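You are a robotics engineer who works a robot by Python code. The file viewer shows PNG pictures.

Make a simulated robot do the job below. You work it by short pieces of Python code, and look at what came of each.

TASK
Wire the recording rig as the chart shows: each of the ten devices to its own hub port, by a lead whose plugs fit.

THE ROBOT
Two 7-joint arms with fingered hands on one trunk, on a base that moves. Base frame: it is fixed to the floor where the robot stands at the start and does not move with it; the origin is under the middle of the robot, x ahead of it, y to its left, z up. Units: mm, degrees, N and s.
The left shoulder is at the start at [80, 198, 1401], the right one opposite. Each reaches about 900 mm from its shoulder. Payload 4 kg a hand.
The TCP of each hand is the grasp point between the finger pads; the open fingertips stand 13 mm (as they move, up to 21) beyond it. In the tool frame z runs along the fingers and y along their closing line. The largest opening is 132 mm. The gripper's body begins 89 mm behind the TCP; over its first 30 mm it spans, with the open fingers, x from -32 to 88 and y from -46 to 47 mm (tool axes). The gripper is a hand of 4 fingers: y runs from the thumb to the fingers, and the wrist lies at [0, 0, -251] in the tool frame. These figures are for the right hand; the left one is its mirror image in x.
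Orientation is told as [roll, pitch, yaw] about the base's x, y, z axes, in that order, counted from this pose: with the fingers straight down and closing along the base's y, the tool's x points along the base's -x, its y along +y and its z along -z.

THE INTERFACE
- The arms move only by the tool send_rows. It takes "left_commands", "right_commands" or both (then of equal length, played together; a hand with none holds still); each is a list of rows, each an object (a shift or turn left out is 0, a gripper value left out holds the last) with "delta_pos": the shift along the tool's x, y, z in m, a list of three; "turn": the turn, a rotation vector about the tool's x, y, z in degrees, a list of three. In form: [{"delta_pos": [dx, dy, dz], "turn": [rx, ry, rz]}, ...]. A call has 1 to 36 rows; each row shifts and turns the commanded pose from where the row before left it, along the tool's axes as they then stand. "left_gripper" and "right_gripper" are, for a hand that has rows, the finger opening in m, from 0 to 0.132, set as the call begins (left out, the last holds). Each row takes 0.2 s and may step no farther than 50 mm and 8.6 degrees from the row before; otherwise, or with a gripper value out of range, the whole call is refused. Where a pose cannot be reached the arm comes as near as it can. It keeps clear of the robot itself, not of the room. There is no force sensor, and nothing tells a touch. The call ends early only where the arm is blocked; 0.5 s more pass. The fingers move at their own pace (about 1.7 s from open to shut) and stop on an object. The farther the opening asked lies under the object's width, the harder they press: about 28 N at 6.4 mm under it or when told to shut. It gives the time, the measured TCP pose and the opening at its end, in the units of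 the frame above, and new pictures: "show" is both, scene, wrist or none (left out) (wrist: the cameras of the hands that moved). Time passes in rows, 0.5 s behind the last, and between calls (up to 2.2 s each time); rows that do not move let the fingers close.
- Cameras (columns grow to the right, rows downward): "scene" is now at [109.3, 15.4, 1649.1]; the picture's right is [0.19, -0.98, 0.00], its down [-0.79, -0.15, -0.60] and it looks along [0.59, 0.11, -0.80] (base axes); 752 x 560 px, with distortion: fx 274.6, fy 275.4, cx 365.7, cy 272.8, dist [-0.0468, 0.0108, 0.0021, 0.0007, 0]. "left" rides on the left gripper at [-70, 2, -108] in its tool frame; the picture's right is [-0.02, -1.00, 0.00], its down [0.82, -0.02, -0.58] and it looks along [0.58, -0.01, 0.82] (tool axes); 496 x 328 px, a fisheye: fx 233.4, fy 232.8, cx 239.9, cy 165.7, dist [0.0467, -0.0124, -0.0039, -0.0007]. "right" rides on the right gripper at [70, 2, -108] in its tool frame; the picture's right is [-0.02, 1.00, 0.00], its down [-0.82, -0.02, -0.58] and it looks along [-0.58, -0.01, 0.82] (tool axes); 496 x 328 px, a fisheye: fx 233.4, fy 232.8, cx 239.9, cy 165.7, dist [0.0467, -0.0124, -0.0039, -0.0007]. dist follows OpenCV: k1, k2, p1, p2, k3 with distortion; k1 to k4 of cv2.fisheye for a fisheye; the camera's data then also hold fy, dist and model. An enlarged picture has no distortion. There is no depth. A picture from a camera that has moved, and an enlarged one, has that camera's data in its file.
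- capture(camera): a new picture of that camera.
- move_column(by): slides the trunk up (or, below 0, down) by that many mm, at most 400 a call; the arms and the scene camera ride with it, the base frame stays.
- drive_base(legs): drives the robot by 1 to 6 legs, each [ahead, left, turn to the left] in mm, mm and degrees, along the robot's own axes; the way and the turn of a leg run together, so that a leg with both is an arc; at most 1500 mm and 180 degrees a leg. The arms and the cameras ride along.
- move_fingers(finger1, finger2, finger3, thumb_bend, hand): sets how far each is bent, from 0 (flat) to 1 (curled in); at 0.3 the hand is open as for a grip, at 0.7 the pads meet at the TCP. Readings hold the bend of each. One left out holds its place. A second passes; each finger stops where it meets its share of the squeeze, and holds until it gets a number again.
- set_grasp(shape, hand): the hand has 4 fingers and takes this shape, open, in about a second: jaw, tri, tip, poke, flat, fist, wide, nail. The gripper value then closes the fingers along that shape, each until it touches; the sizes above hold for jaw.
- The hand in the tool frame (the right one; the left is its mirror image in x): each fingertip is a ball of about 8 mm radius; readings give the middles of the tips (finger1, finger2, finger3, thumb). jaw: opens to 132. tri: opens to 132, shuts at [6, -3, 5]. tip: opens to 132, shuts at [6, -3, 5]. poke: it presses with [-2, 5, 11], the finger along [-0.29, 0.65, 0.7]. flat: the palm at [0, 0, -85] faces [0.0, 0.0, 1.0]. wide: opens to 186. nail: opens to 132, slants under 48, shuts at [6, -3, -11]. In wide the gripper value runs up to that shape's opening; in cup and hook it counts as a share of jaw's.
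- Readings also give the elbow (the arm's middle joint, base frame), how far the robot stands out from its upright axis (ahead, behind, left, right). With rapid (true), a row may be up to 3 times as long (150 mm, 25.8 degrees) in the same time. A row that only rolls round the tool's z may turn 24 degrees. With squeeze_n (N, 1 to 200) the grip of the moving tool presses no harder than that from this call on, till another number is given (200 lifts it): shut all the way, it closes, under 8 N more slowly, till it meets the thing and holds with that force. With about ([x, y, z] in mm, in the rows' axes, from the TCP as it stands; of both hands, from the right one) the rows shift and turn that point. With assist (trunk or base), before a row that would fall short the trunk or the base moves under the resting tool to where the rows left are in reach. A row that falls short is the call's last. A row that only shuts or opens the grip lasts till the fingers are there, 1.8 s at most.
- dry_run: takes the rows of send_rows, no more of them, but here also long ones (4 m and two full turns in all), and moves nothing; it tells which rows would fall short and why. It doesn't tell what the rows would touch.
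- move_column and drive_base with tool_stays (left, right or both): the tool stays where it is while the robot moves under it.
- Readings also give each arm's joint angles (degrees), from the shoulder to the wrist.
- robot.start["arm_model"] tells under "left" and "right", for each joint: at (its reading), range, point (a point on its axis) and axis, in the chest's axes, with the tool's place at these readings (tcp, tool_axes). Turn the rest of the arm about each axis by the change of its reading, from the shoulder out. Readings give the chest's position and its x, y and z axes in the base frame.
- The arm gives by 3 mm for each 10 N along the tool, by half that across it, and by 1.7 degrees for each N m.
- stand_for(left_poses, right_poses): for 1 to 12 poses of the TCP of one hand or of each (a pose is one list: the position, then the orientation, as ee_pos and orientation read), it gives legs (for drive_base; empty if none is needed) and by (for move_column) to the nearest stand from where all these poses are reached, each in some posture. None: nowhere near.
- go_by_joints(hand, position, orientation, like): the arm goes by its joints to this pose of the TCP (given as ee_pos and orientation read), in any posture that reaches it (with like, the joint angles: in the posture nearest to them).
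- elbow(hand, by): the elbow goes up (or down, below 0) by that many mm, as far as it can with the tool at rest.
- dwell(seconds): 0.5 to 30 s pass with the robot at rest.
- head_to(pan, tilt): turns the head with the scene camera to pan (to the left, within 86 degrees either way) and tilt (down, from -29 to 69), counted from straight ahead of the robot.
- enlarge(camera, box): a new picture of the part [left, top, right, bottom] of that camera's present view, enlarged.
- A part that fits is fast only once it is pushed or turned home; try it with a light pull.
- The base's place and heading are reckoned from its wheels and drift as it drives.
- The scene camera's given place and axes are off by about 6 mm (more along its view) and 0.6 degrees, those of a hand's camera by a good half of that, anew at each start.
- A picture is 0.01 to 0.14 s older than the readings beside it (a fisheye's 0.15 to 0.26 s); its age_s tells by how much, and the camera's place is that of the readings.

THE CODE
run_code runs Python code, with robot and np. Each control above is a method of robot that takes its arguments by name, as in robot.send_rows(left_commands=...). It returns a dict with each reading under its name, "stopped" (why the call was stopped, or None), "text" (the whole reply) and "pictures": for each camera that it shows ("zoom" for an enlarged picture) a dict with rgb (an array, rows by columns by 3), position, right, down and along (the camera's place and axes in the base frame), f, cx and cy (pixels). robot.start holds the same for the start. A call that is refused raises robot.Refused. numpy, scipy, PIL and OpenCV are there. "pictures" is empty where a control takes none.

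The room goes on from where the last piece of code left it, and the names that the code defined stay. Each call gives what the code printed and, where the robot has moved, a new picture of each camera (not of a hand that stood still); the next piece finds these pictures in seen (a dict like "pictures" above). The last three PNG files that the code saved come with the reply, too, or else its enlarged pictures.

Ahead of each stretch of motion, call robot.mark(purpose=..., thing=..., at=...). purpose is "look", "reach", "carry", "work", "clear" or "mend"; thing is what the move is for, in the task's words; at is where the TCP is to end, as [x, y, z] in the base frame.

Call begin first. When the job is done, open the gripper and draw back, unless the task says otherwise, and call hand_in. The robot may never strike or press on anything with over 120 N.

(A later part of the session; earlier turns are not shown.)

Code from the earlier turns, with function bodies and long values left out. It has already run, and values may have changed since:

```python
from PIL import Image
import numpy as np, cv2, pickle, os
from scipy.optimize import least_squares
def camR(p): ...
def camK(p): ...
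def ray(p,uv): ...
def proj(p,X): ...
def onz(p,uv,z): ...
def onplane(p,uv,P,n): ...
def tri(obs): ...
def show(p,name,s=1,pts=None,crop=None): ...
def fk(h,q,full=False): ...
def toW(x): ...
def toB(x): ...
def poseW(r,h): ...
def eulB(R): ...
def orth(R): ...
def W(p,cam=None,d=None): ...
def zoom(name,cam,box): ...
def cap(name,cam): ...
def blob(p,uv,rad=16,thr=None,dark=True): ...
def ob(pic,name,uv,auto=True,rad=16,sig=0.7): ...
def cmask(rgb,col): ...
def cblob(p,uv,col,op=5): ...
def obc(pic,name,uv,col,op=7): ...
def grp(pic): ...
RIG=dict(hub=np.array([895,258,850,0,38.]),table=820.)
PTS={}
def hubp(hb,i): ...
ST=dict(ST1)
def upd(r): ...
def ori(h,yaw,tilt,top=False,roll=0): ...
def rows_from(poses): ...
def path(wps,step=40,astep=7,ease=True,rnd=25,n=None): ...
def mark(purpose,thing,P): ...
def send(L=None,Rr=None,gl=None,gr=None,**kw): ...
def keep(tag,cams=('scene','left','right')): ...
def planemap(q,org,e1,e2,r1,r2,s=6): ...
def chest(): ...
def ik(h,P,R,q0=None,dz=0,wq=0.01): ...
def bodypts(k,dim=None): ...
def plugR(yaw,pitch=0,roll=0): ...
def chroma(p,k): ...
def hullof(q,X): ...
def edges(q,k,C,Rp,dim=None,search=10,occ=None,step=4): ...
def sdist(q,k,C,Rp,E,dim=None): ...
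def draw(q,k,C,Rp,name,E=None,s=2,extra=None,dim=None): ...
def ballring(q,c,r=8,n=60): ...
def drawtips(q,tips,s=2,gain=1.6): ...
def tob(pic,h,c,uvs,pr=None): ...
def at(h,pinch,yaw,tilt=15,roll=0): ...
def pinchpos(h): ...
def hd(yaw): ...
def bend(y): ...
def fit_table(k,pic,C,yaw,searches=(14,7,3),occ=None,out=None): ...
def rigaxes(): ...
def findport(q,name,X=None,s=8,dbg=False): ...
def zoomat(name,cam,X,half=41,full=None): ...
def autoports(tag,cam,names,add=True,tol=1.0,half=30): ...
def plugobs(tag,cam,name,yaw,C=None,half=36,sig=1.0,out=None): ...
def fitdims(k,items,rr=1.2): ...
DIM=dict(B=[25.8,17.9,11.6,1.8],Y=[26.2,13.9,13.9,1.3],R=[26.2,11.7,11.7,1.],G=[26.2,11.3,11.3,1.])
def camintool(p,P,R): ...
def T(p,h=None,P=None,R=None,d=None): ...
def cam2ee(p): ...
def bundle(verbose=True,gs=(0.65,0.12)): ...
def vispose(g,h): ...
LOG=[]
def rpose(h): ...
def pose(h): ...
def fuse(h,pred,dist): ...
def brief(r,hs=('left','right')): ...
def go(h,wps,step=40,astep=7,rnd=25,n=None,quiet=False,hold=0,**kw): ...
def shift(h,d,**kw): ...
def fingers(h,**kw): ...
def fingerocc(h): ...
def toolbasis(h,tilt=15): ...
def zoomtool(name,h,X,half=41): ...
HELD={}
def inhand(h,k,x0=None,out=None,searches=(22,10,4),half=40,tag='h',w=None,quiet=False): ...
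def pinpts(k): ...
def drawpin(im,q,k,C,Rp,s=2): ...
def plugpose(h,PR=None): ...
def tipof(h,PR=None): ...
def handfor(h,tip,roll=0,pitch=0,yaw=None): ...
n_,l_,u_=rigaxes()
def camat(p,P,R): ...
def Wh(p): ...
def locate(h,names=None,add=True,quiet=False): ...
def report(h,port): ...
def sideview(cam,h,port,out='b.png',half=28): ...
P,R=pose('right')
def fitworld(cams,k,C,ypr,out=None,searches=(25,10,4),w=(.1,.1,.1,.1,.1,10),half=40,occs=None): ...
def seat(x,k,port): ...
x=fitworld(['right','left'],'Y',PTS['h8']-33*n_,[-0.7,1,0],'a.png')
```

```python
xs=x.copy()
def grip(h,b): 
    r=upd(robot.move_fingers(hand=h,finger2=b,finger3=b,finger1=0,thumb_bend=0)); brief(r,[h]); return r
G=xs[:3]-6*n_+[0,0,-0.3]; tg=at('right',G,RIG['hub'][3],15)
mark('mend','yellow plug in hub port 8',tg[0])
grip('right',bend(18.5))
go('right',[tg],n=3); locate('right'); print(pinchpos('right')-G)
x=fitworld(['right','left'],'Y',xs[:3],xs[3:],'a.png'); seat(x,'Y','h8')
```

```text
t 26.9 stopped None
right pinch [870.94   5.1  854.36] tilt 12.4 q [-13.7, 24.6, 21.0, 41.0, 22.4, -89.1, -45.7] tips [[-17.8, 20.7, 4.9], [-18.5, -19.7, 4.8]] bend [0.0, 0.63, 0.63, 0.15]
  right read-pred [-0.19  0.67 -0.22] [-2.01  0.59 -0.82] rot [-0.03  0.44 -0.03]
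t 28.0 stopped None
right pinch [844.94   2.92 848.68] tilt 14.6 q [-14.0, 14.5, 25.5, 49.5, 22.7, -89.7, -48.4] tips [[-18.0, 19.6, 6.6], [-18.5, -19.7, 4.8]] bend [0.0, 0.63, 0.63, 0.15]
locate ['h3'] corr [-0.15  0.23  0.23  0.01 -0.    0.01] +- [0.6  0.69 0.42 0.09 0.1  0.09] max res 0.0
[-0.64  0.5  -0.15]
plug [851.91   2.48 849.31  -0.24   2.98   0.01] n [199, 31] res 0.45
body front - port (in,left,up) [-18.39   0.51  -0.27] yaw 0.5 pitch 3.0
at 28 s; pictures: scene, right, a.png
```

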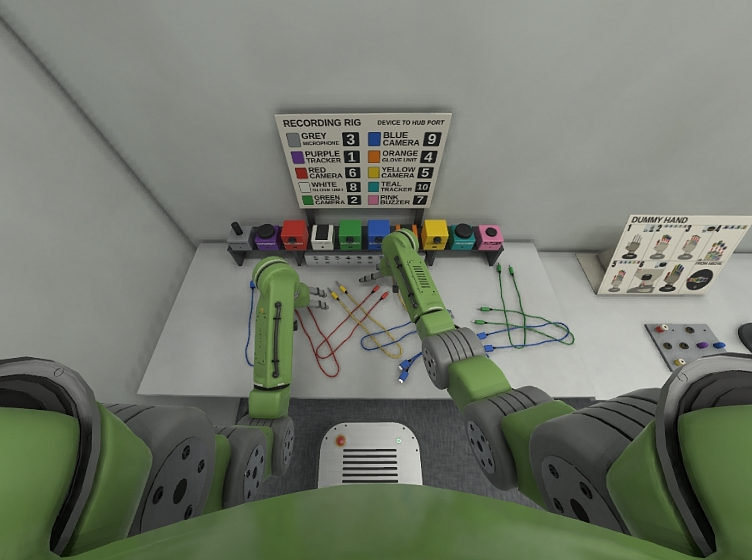

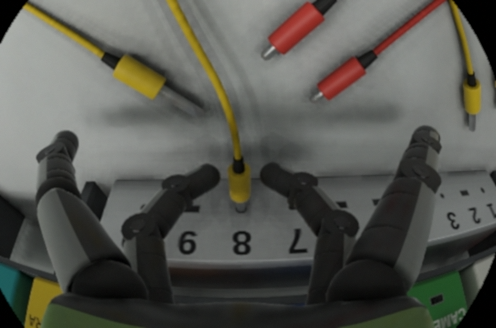

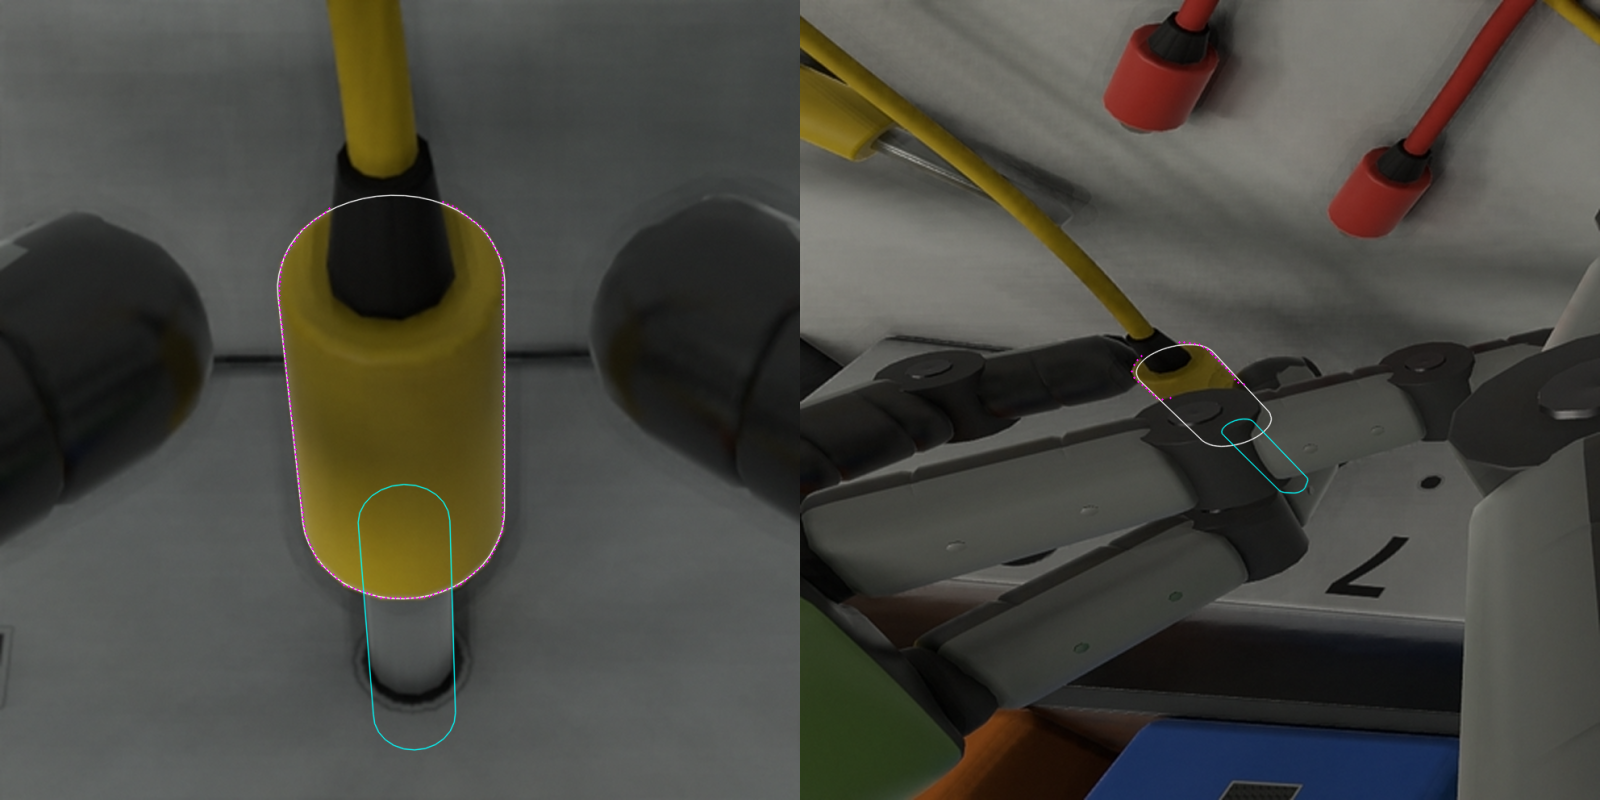

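```python
grip('right',0.8); print(ST['right_fingertips'])
x0=inhand('right','Y',[7,0,0.5,0,3,0],out='b.png',w=[.3,.3,1,.1,.1,10]); P0=pinchpos('right')
P,R=pose('right'); mark('work','yellow plug into hub port 8',P+8*n_)
go('right',[(P+[0,-0.4,1.3]+1*n_,R),(P+[0,-0.4,1.3]+8*n_,R)],n=3,step=3,rnd=0)
x=inhand('right','Y',out='a.png',w=[.3,.3,1,.1,.1,10]); locate('right'); report('right','h8'); print('moved',pinchpos('right')-P0)
```

```text
t 28.8 stopped None
right pinch [844.79   3.15 848.91] tilt 14.6 q [-14.0, 14.5, 25.5, 49.5, 22.7, -89.8, -48.4] tips [[-17.8, 11.6, 4.0], [-17.6, -12.9, 3.8]] bend [0.0, 0.68, 0.68, 0.25]
[[17.6, 103.5, -13.5], [-17.8, 11.6, 4.0], [-17.6, -12.9, 3.8], [17.9, -100.5, -10.1]]
in hand [ 7.3  -0.29  2.24  0.04  2.11 -0.  ] +- [0.36 0.03 0.26 0.19 0.43 0.1 ] n 111 res 0.25
  right read-pred [-3.06 -0.31 -0.62] [-4.03 -0.97 -1.7 ] rot [-0.08 -0.03  0.09]
t 29.8 stopped None
right pinch [849.43   2.07 849.11] tilt 14.6 q [-13.8, 16.1, 24.7, 48.2, 22.3, -89.0, -49.0] tips [[-17.8, 11.6, 4.0], [-17.6, -12.9, 3.8]] bend [0.0, 0.68, 0.68, 0.14]
in hand [ 6.51 -0.21  2.29  0.49  1.06 -0.  ] +- [0.36 0.03 0.26 0.17 0.42 0.1 ] n 111 res 0.28
locate ['h3', 'h6', 'h10'] corr [-0.98 -0.09 -0.2   0.    0.    0.01] +- [0.11 0.1  0.12 0.03 0.1  0.05] max res 0.3
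tip-port (in,left,up) [12.19  0.08  1.36] yaw 0.6 pitch 0.7 roll -0.1
moved [ 3.65 -1.16  0.  ]
at 30 s; pictures: scene, right, b.png, a.png
```

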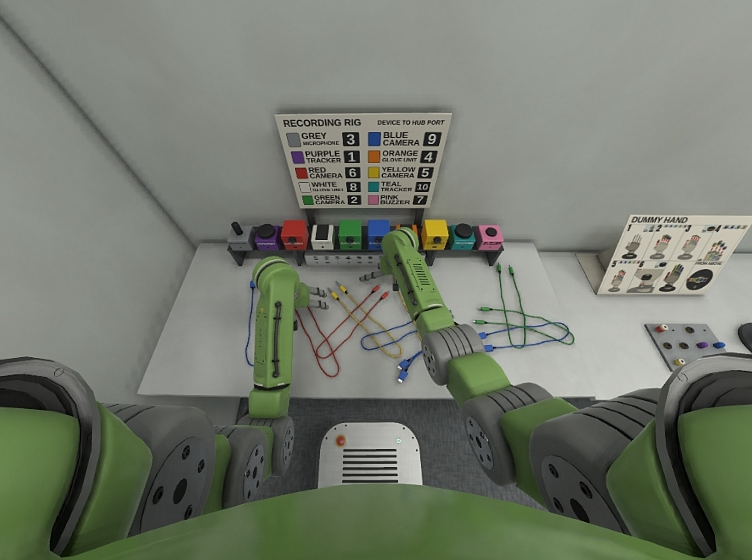

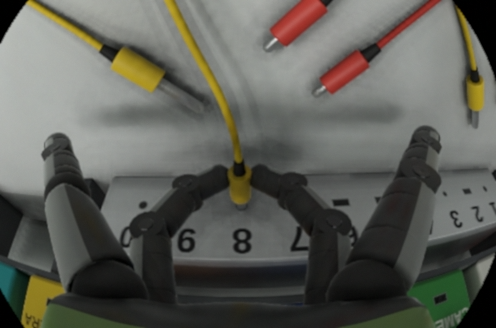

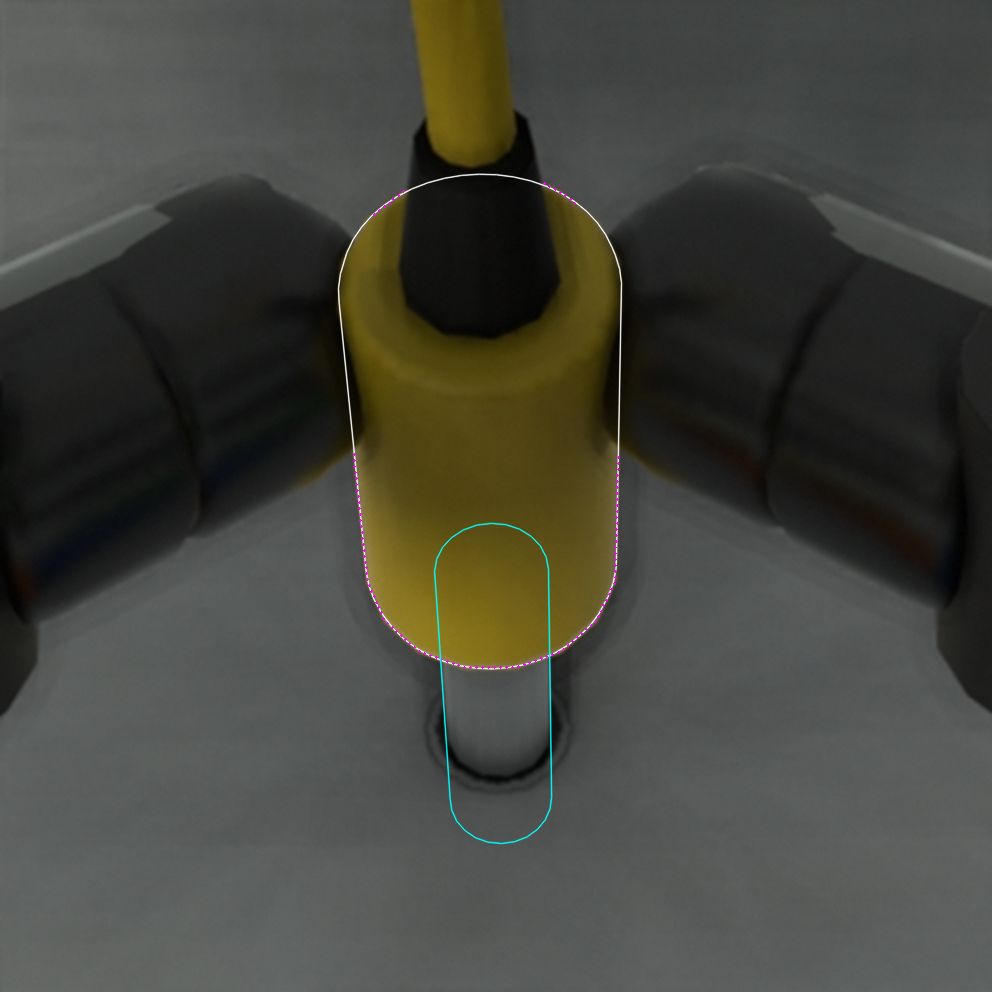

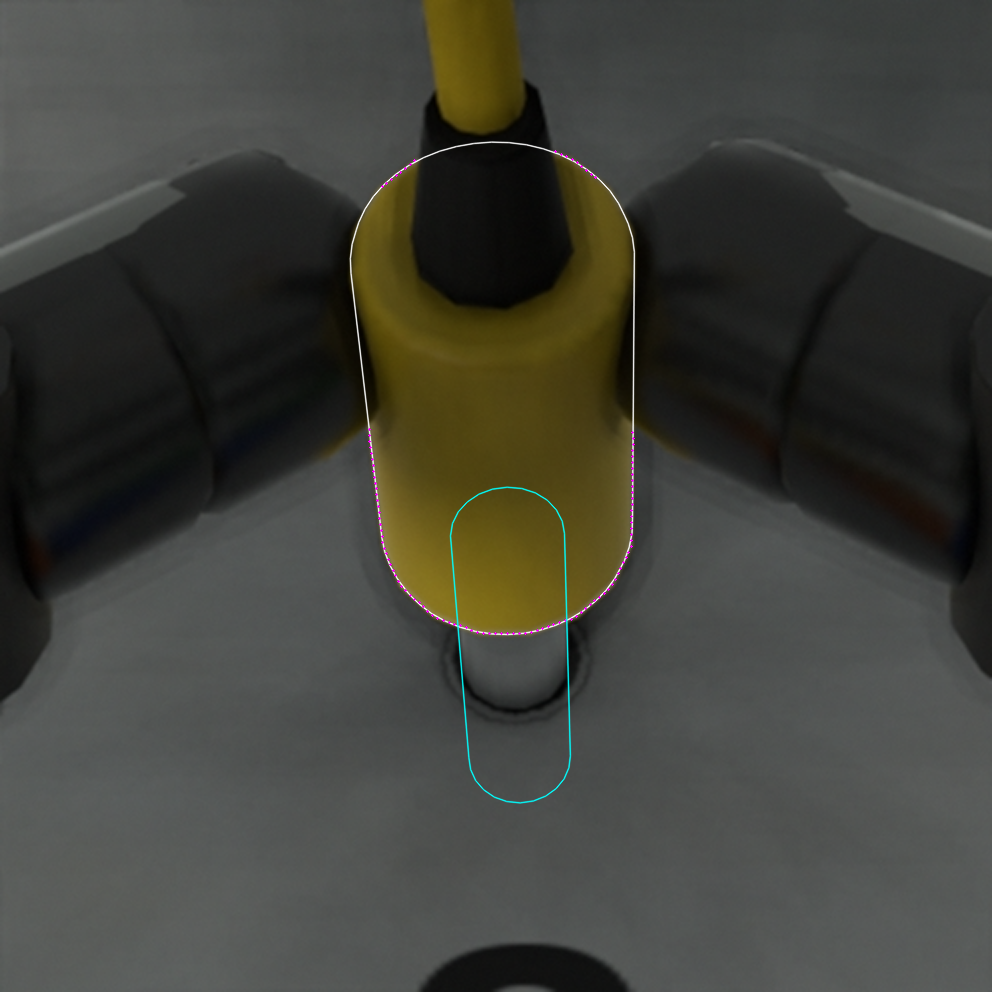

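```python
def state(h,port,w=[.3,.3,1,.1,.1,10],out='a.png',searches=(22,10,4)):
    x=inhand(h,HELD[h][0],out=out,w=w,searches=searches); locate(h,quiet=True); e=report(h,port); print('pinch',pinchpos(h)); return e
P0=pinchpos('right')
shift('right',[0,0.3,-1.6],n=2,hold=1)
state('right','h8'); print('moved',pinchpos('right')-P0)
```

```text
right read-pred [ 4.81 -1.72 -0.61] [ 1.85 -0.7  -1.16] rot [-0.03 -0.06 -0.03]
t 30.4 stopped None
right pinch [851.61   1.13 846.49] tilt 14.7 q [-13.8, 16.5, 24.2, 47.8, 22.0, -88.4, -49.2] tips [[-17.8, 11.6, 4.0], [-17.6, -12.9, 3.8]] bend [0.0, 0.68, 0.68, 0.14]
in hand [ 6.68 -0.25  2.37  0.32  1.42 -0.  ] +- [0.35 0.03 0.25 0.18 0.42 0.1 ] n 111 res 0.25
tip-port (in,left,up) [14.61  0.09  1.37] yaw 0.4 pitch 1.1 roll -0.1
pinch [850.71   2.13 848.52]
moved [ 2.26  0.14 -0.39]
at 30 s; pictures: scene, a.png
```

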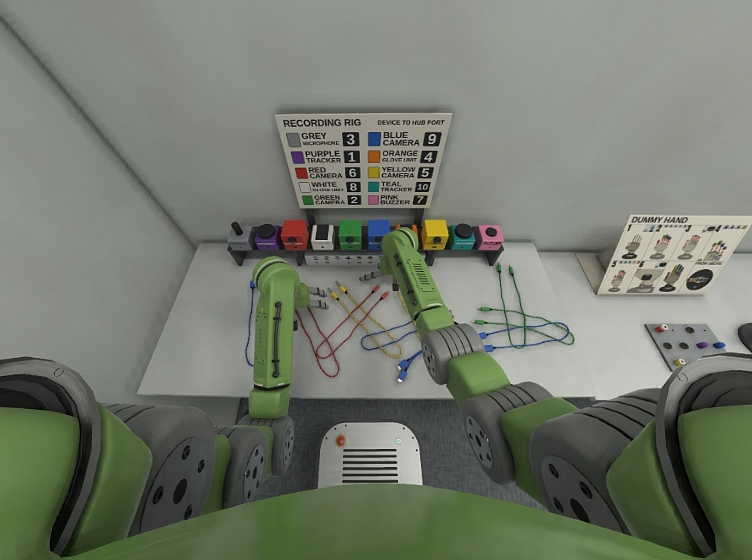

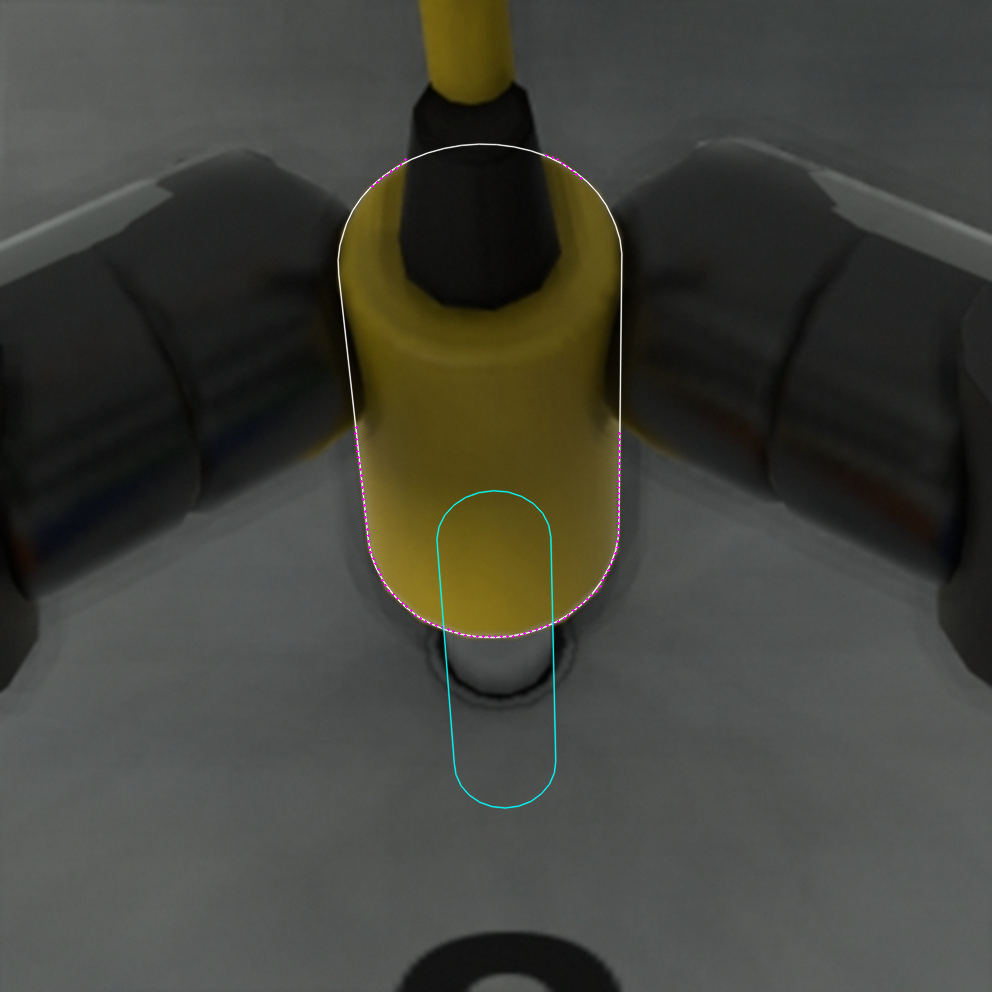

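```python
P0=pinchpos('right')
shift('right',7*n_,n=3,hold=1)
state('right','h8'); print('moved',pinchpos('right')-P0)
```

```text
right read-pred [-2.31 -0.97 -1.  ] [-3.4  -0.52 -2.7 ] rot [-0.05  0.11 -0.01]
t 31.4 stopped None
right pinch [854.99   1.33 846.73] tilt 14.6 q [-13.6, 18.1, 23.4, 46.4, 21.8, -87.7, -49.7] tips [[-17.8, 11.6, 4.0], [-17.5, -11.9, 3.9]] bend [0.0, 0.68, 0.68, 0.14]
in hand [ 5.87 -0.26  2.73  0.07  3.56 -0.  ] +- [0.36 0.03 0.26 0.22 0.48 0.1 ] n 108 res 0.26
tip-port (in,left,up) [17.22  0.09  1.63] yaw 0.2 pitch 3.1 roll -0.2
pinch [854.17   2.27 846.99]
moved [ 3.47  0.14 -1.53]
at 31 s; pictures: scene, right, a.png
```

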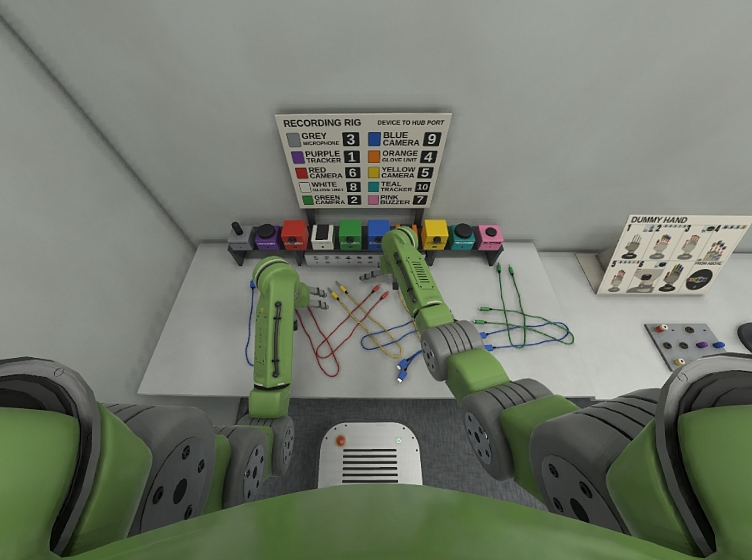

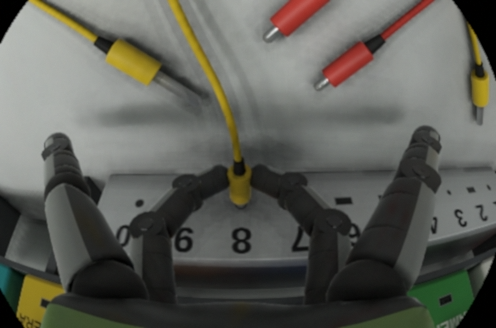

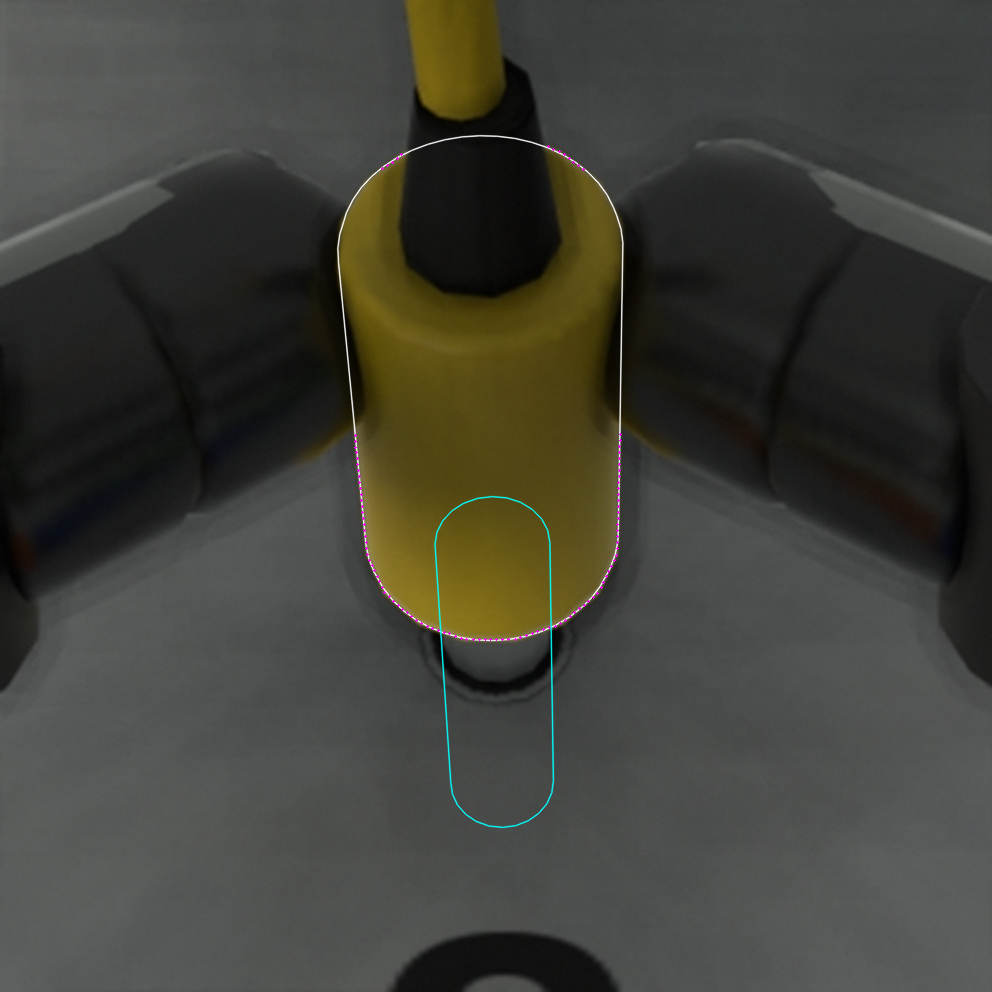

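```python
P0=pinchpos('right')
shift('right',[0,0,1.4],n=2,hold=1)
state('right','h8'); print('moved',pinchpos('right')-P0); print(ST['chest position'],ST['chest axes'])
```

```text
right read-pred [ 0.49 -0.75 -0.31] [ 1.44  0.25 -1.12] rot [0.04 0.09 0.02]
t 32.1 stopped None
right pinch [854.59   2.17 848.06] tilt 14.5 q [-13.6, 18.1, 23.4, 46.4, 21.9, -87.9, -49.6] tips [[-17.8, 11.6, 4.0], [-17.5, -11.9, 3.9]] bend [0.0, 0.68, 0.68, 0.14]
in hand [ 5.92 -0.18  2.63  0.45  3.03 -0.  ] +- [0.36 0.03 0.26 0.21 0.48 0.1 ] n 107 res 0.25
tip-port (in,left,up) [17.54  0.1   1.58] yaw 0.5 pitch 2.5 roll -0.2
pinch [854.42   1.92 847.49]
moved [ 0.24 -0.35  0.5 ]
[193.4, 125.5, 1399.8] [[0.982, 0.1891, -0.0008], [-0.1891, 0.982, -0.0003], [0.0007, 0.0004, 1.0]]
at 32 s; pictures: scene, a.png
```

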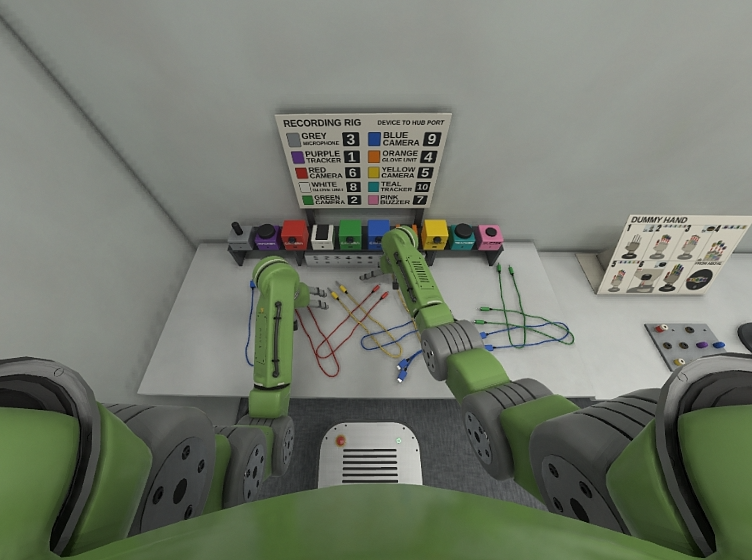

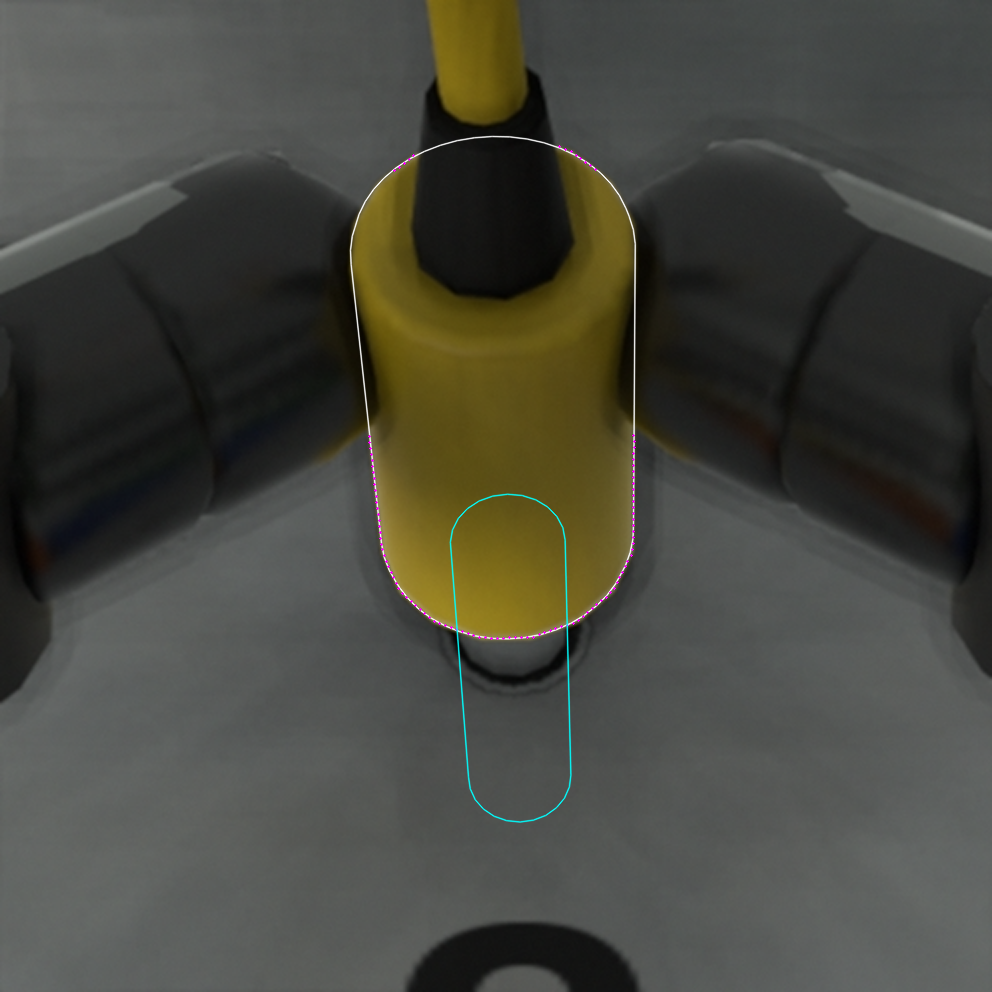

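```python
P0=pinchpos('right')
shift('right',[0,0,1.6],n=2,hold=1)
state('right','h8'); print('moved',pinchpos('right')-P0); print(ST['chest position'],ST['chest axes'])
```

```text
right read-pred [ 0.81 -1.73 -1.54] [-0.72 -0.47 -1.51] rot [-0.03  0.06  0.11]
t 32.7 stopped None
right pinch [854.43   1.48 848.42] tilt 14.4 q [-13.6, 17.9, 23.7, 46.6, 22.1, -88.2, -49.6] tips [[-17.8, 11.6, 4.0], [-17.5, -11.9, 3.9]] bend [0.0, 0.68, 0.68, 0.15]
in hand [ 5.83 -0.04  2.49  0.64  2.3  -0.  ] +- [0.37 0.03 0.27 0.2  0.46 0.1 ] n 108 res 0.29
tip-port (in,left,up) [17.8   0.11  1.54] yaw 0.8 pitch 1.7 roll -0.2
pinch [854.74   1.61 848.16]
moved [ 0.33 -0.31  0.67]
[193.2, 124.5, 1400.2] [[0.9819, 0.1892, -0.0012], [-0.1892, 0.9819, -0.0005], [0.001, 0.0007, 1.0]]
at 33 s; pictures: scene, a.png
```

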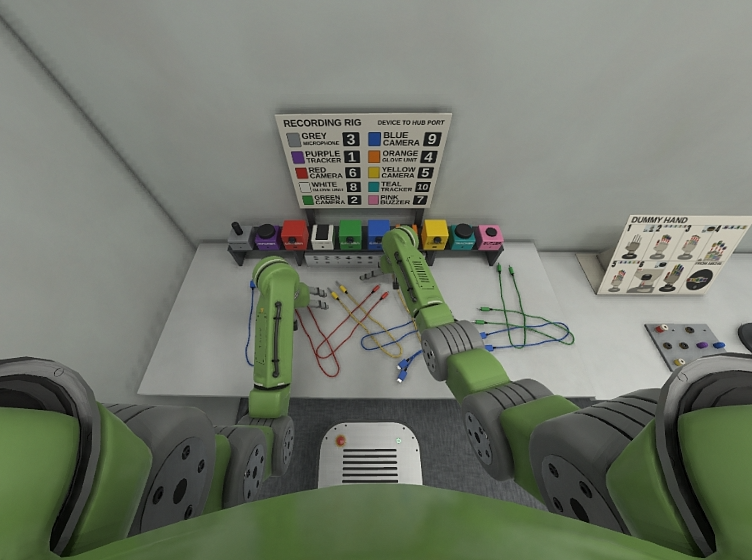

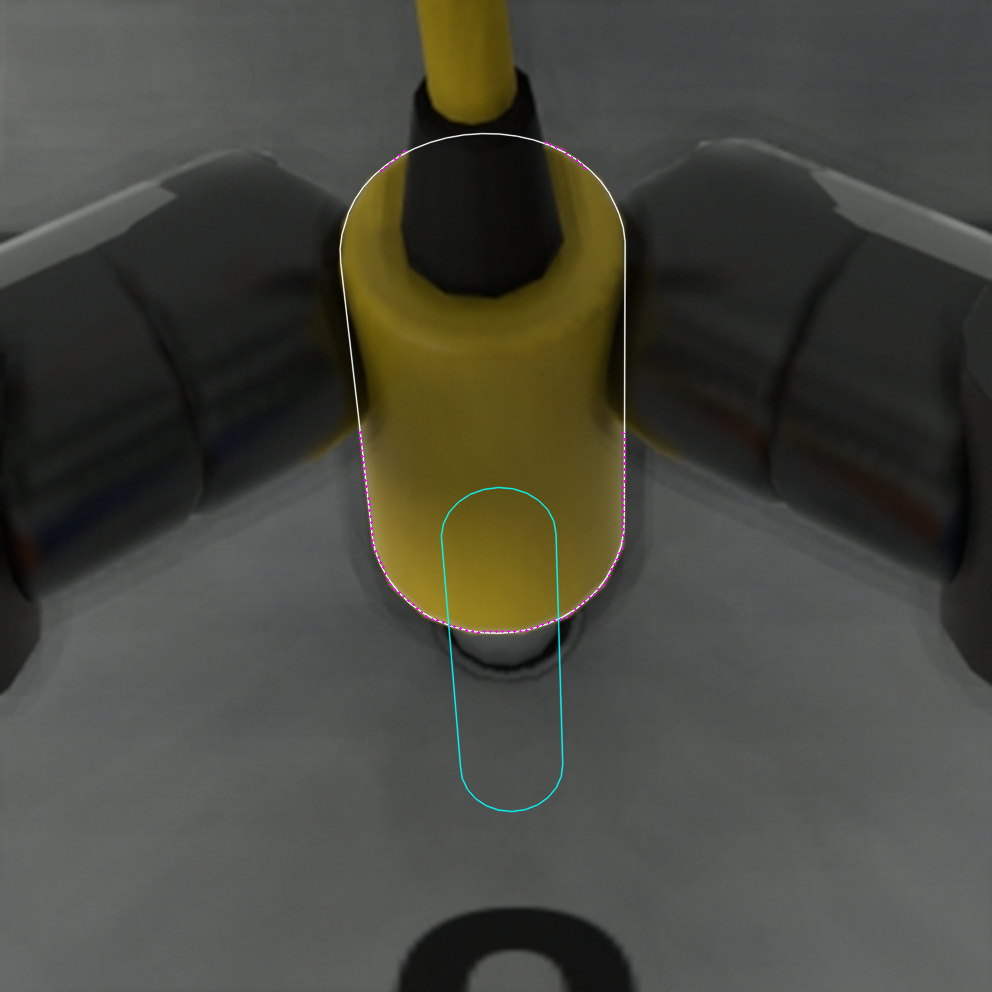

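```python
P0=pinchpos('right')
shift('right',[0,1.2,-0.6],n=2,hold=1)
state('right','h8'); print('moved',pinchpos('right')-P0); print(ST['chest position'],ST['chest axes'])
```

```text
right read-pred [ 0.44 -2.29  0.27] [-1.08 -1.18  0.33] rot [-0.03  0.02  0.04]
t 33.4 stopped None
right pinch [854.6    2.07 847.69] tilt 14.4 q [-13.6, 17.8, 23.8, 46.6, 22.2, -88.4, -49.5] tips [[-17.8, 11.6, 4.0], [-17.5, -11.9, 3.9]] bend [0.0, 0.68, 0.68, 0.15]
in hand [ 5.85 -0.08  2.39  0.37  1.76 -0.  ] +- [0.37 0.03 0.27 0.2  0.45 0.1 ] n 106 res 0.22
tip-port (in,left,up) [17.69  0.1   1.5 ] yaw 0.5 pitch 1.2 roll -0.2
pinch [854.61   1.84 848.61]
moved [-0.13  0.23  0.44]
[193.5, 124.4, 1400.2] [[0.982, 0.1891, -0.0013], [-0.1891, 0.982, -0.0004], [0.0012, 0.0007, 1.0]]
at 34 s; pictures: scene, a.png
```

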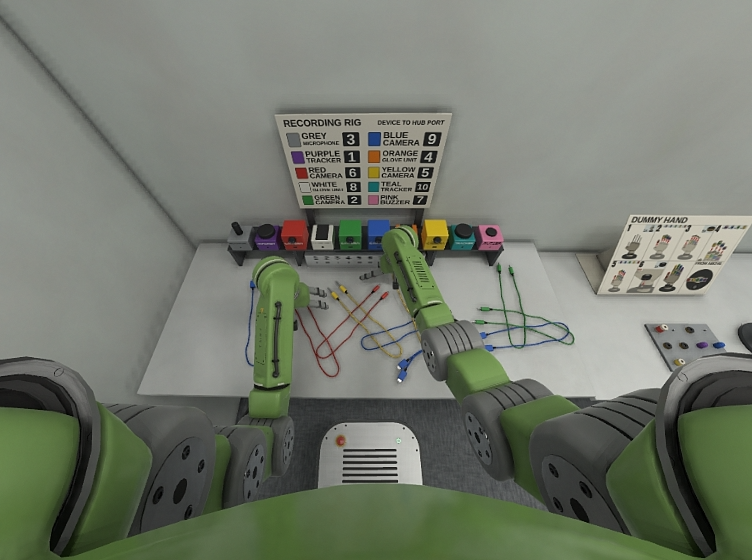

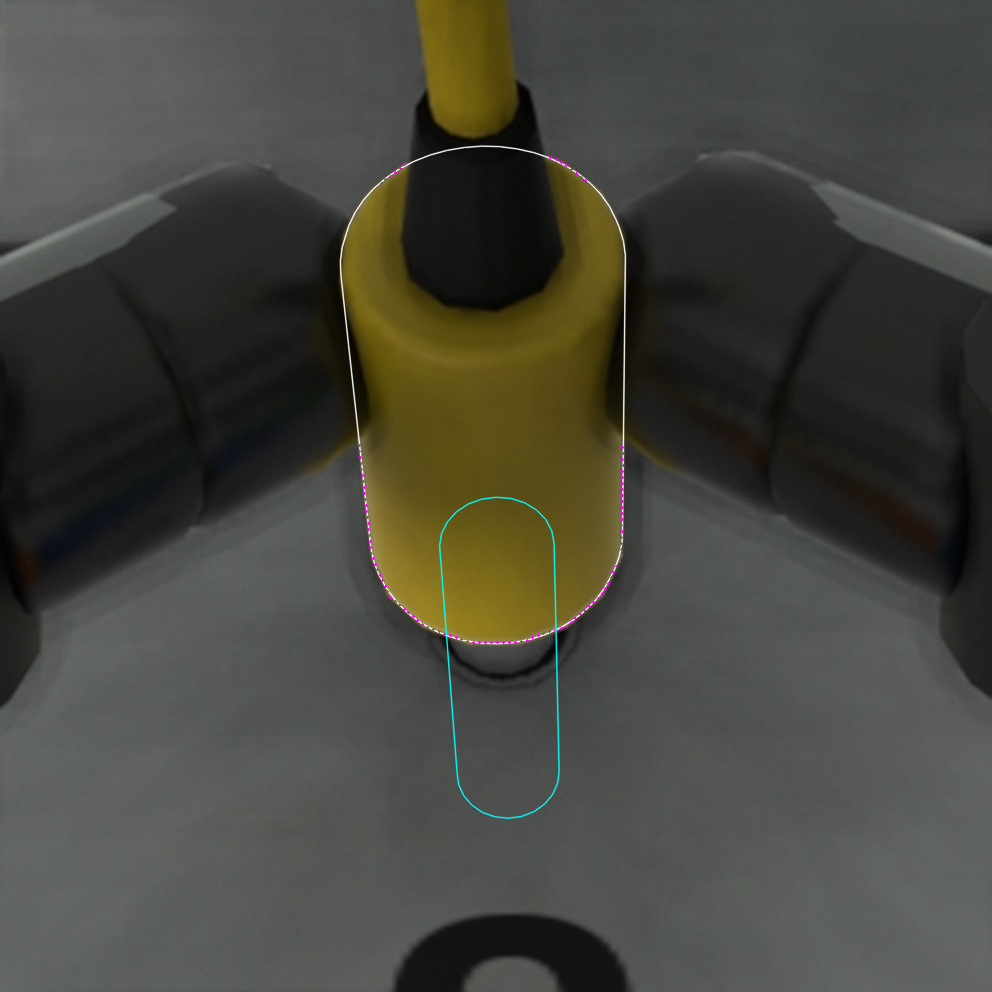

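```python
P0=pinchpos('right')
shift('right',4*n_,n=2,hold=1)
state('right','h8'); print('moved',pinchpos('right')-P0); print(ST['chest position'],ST['chest axes'])
```

```text
right read-pred [-1.46  0.48  0.03] [-2.25  0.51 -0.88] rot [-0.11  0.11 -0.04]
t 34.3 stopped None
right pinch [857.81   1.99 848.39] tilt 14.3 q [-13.6, 18.9, 23.2, 45.7, 21.9, -87.8, -49.7] tips [[-17.8, 11.6, 4.0], [-17.5, -11.9, 3.9]] bend [0.0, 0.68, 0.68, 0.15]
in hand [ 5.1  -0.14  2.55  0.38  2.25 -0.01] +- [0.37 0.03 0.27 0.15 0.46 0.1 ] n 108 res 0.26
tip-port (in,left,up) [18.1   0.09  1.55] yaw 0.5 pitch 1.5 roll -0.2
pinch [855.77   1.91 848.23]
moved [ 1.16  0.07 -0.38]
[193.2, 125.0, 1400.6] [[0.982, 0.189, -0.0005], [-0.189, 0.982, -0.0004], [0.0004, 0.0005, 1.0]]
at 34 s; pictures: scene, a.png
```

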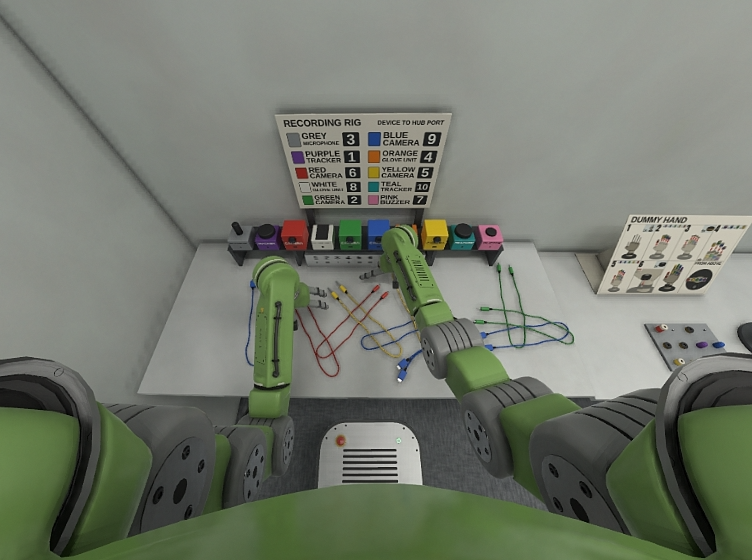

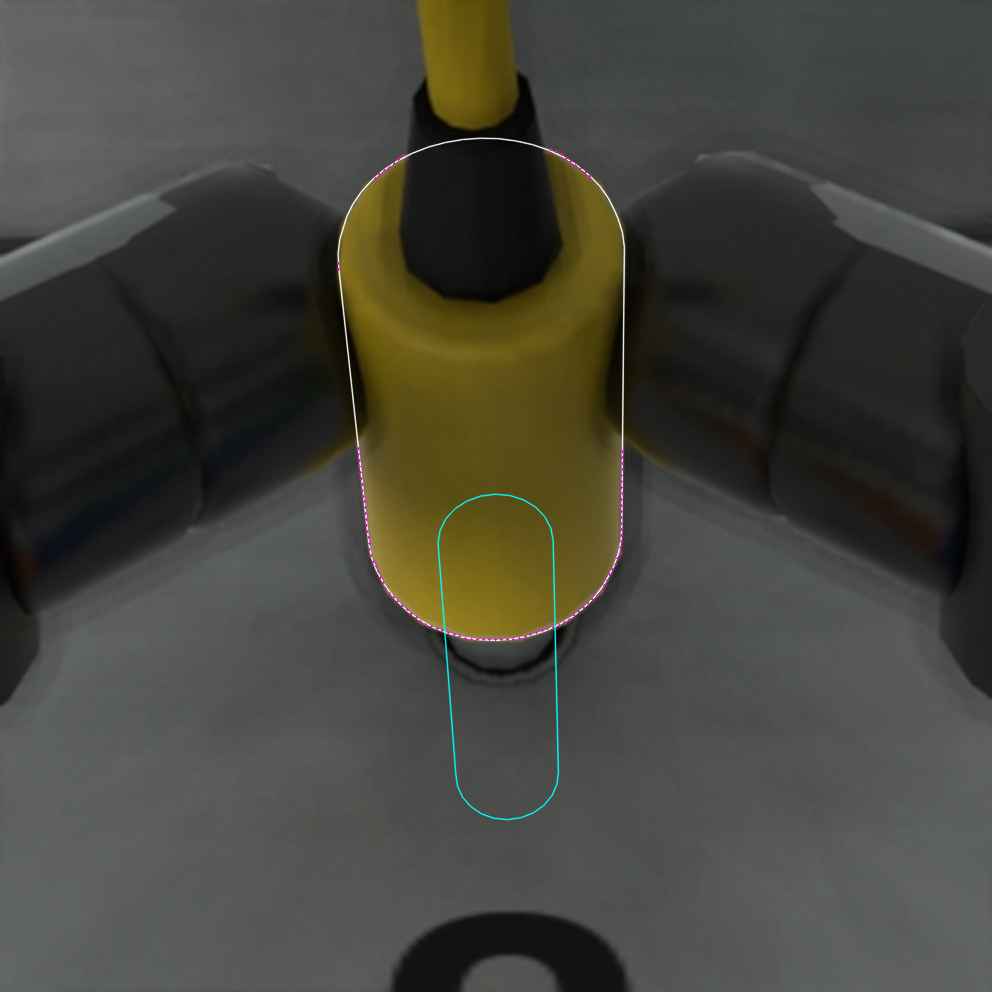

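```python
locate('left',quiet=True); sideview('left','right','h8','b.png',half=20)
p=zoomat('r_x','right',PTS['h8'],14,Wh(cap('_fright','right'))); im=np.clip(p['rgb']*2.0,0,255).astype(np.uint8); Image.fromarray(cv2.resize(im,None,fx=2,fy=2,interpolation=cv2.INTER_CUBIC)).save('a.png')
for h,pred,a,b in LOG: print(pred[0],a[0],b[0])
```

```text
[717.01 -49.41 829.15] [716.14 -49.86 829.2 ] [717.2  -48.14 829.6 ]
[807.03   2.46 851.59] [807.4    0.86 848.6 ] [806.95   1.72 846.23]
[816.52   4.99 853.52] [817.91   4.11 853.6 ] [817.48   4.49 851.74]
[828.47   5.17 854.57] [829.36   5.35 854.9 ] [828.55   5.6  855.04]
[849.73   5.21 854.61] [852.49   6.45 855.6 ] [851.92   7.95 854.56]
[826.76   2.87 849.22] [826.56   3.55 849.  ] [824.74   3.46 848.4 ]
[834.12   2.89 850.52] [831.06   2.57 849.9 ] [830.09   1.92 848.82]
[829.77   2.49 847.61] [834.58   0.77 847.  ] [831.61   1.79 846.45]
[839.03   2.24 848.8 ] [836.72   1.27 847.8 ] [835.63   1.72 846.1 ]
[835.5    2.47 848.71] [835.99   1.72 848.4 ] [836.94   2.72 847.59]
[835.74   2.12 849.44] [836.54   0.39 847.9 ] [835.01   1.65 847.93]
[836.06   2.99 847.93] [836.5   0.7 848.2] [834.98   1.8  848.26]
[839.93   1.98 848.97] [838.47   2.46 849.  ] [837.68   2.49 848.1 ]
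at 34 s; pictures: b.png, a.png
```

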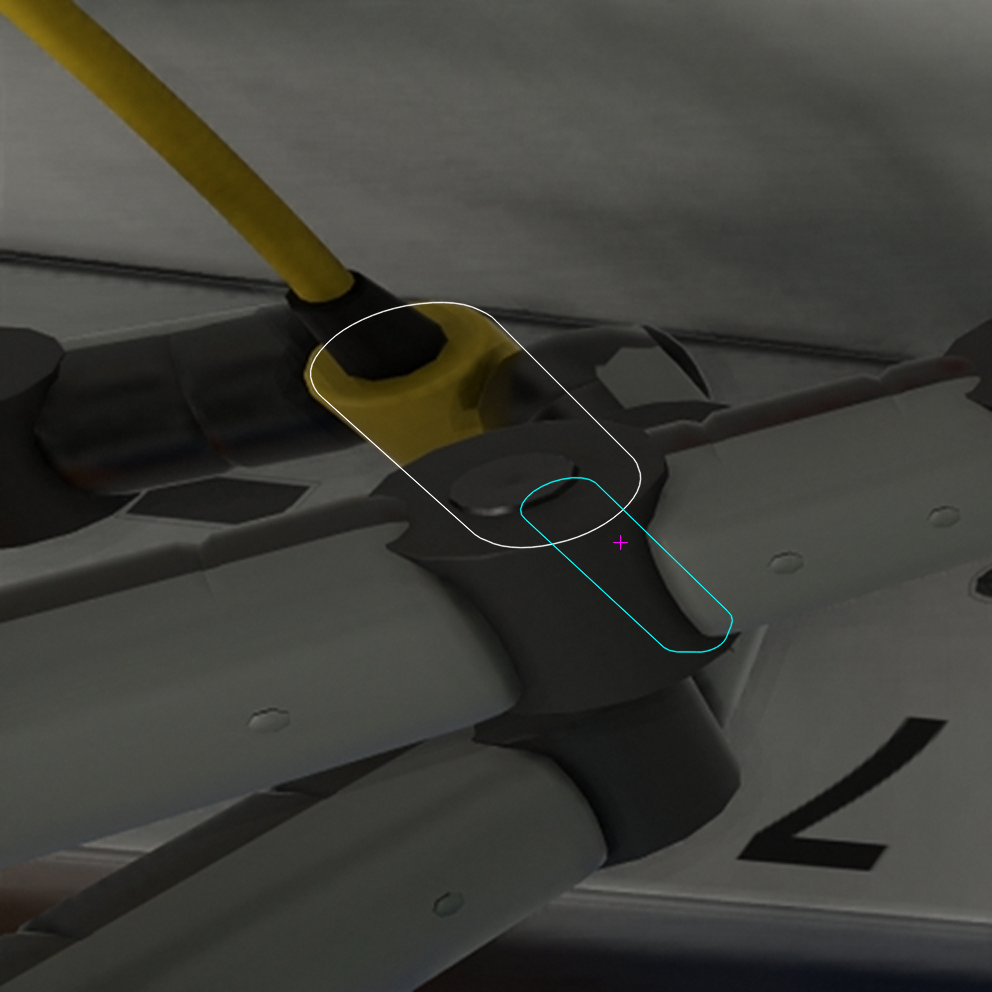

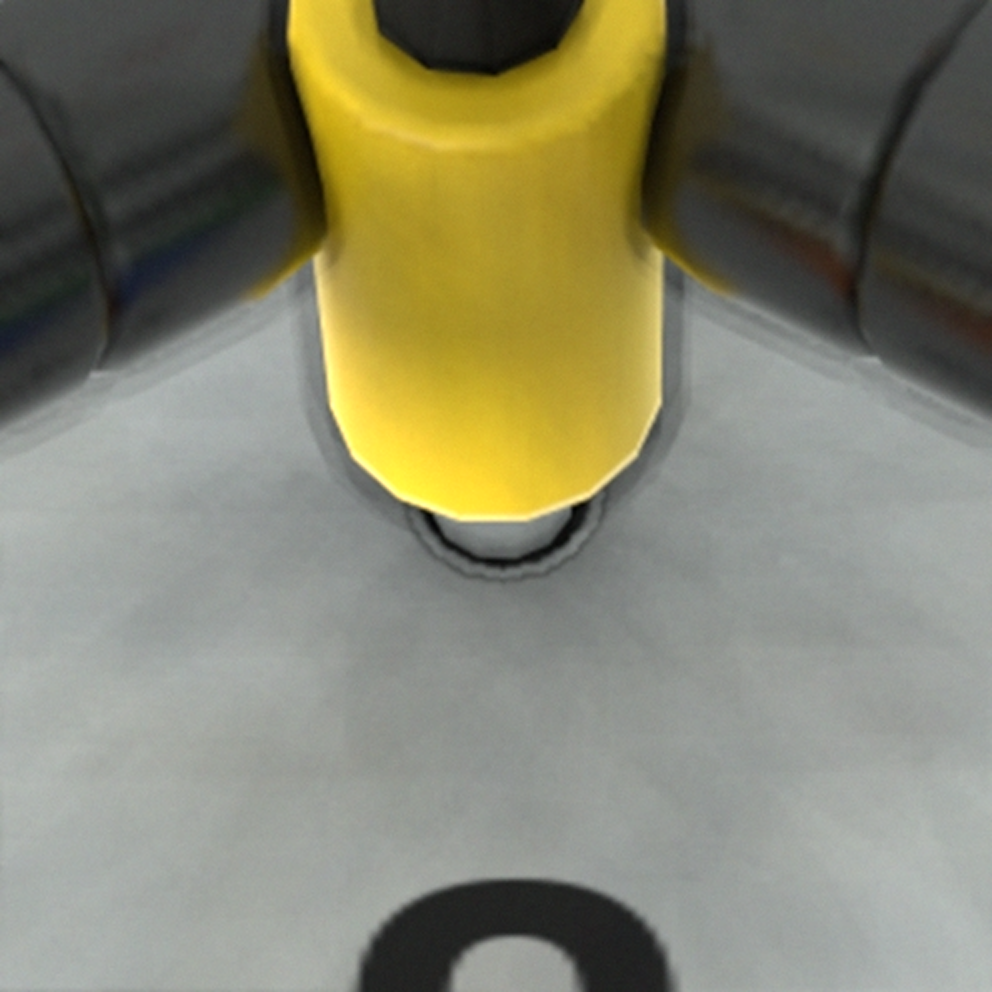

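```python
qs=[[-14.0,14.5,25.5,49.5,22.7,-89.8,-48.4],[-13.8,16.1,24.7,48.2,22.3,-89.0,-49.0],[-13.8,16.5,24.2,47.8,22.0,-88.4,-49.2],[-13.6,18.1,23.4,46.4,21.8,-87.7,-49.7],[-13.6,18.1,23.4,46.4,21.9,-87.9,-49.6],[-13.6,17.9,23.7,46.6,22.1,-88.2,-49.6],[-13.6,17.8,23.8,46.6,22.2,-88.4,-49.5],[-13.6,18.9,23.2,45.7,21.9,-87.8,-49.7]]
cm=np.cumsum([[0,0,0],[8,-.4,1.3],[0,.3,-1.6],[7,0,0],[0,0,1.4],[0,0,1.6],[0,1.2,-.6],[4,0,0]],0)
vs=np.array([[844.79,3.15,848.91],[848.45,1.98,848.91],[850.71,2.13,848.52],[854.17,2.27,846.99],[854.42,1.92,847.49],[854.74,1.61,848.16],[854.61,1.84,848.61],[855.77,1.91,848.23]])
f0=fk('right',qs[0])[0]
for q_,c,v in zip(qs,cm,vs): print('cmd',c,'joints',fk('right',q_)[0]-f0,'vision',v-vs[0])
print(ST['chest position'],ST['left_ee_pos'],ST['left_joint angles'],ST['robot x, y, heading'])
```

```text
cmd [0. 0. 0.] joints [0. 0. 0.] vision [0. 0. 0.]
cmd [ 8.  -0.4  1.3] joints [ 6.45 -0.68  0.65] vision [ 3.66 -1.17  0.  ]
cmd [ 8.  -0.1 -0.3] joints [ 6.93 -0.8  -1.93] vision [ 5.92 -1.02 -0.39]
cmd [15.  -0.1 -0.3] joints [12.31 -1.1  -1.87] vision [ 9.38 -0.88 -1.92]
cmd [15.  -0.1  1.1] joints [11.65 -1.18 -2.04] vision [ 9.63 -1.23 -1.42]
cmd [15.  -0.1  2.7] joints [11.71 -0.83 -0.35] vision [ 9.95 -1.54 -0.75]
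cmd [15.   1.1  2.1] joints [10.77 -0.98 -0.61] vision [ 9.82 -1.31 -0.3 ]
cmd [19.   1.1  2.1] joints [14.63 -0.29 -0.4 ] vision [10.98 -1.24 -0.68]
[193.2, 125.0, 1400.6] [611.9, 413.3, 931.6] [-1.3, 0.9, -2.1, 119.1, 43.5, -129.7, -32.8] [194.9, 122.5, 10.8]
at 34 s; pictures: none, as the robot has not moved
```

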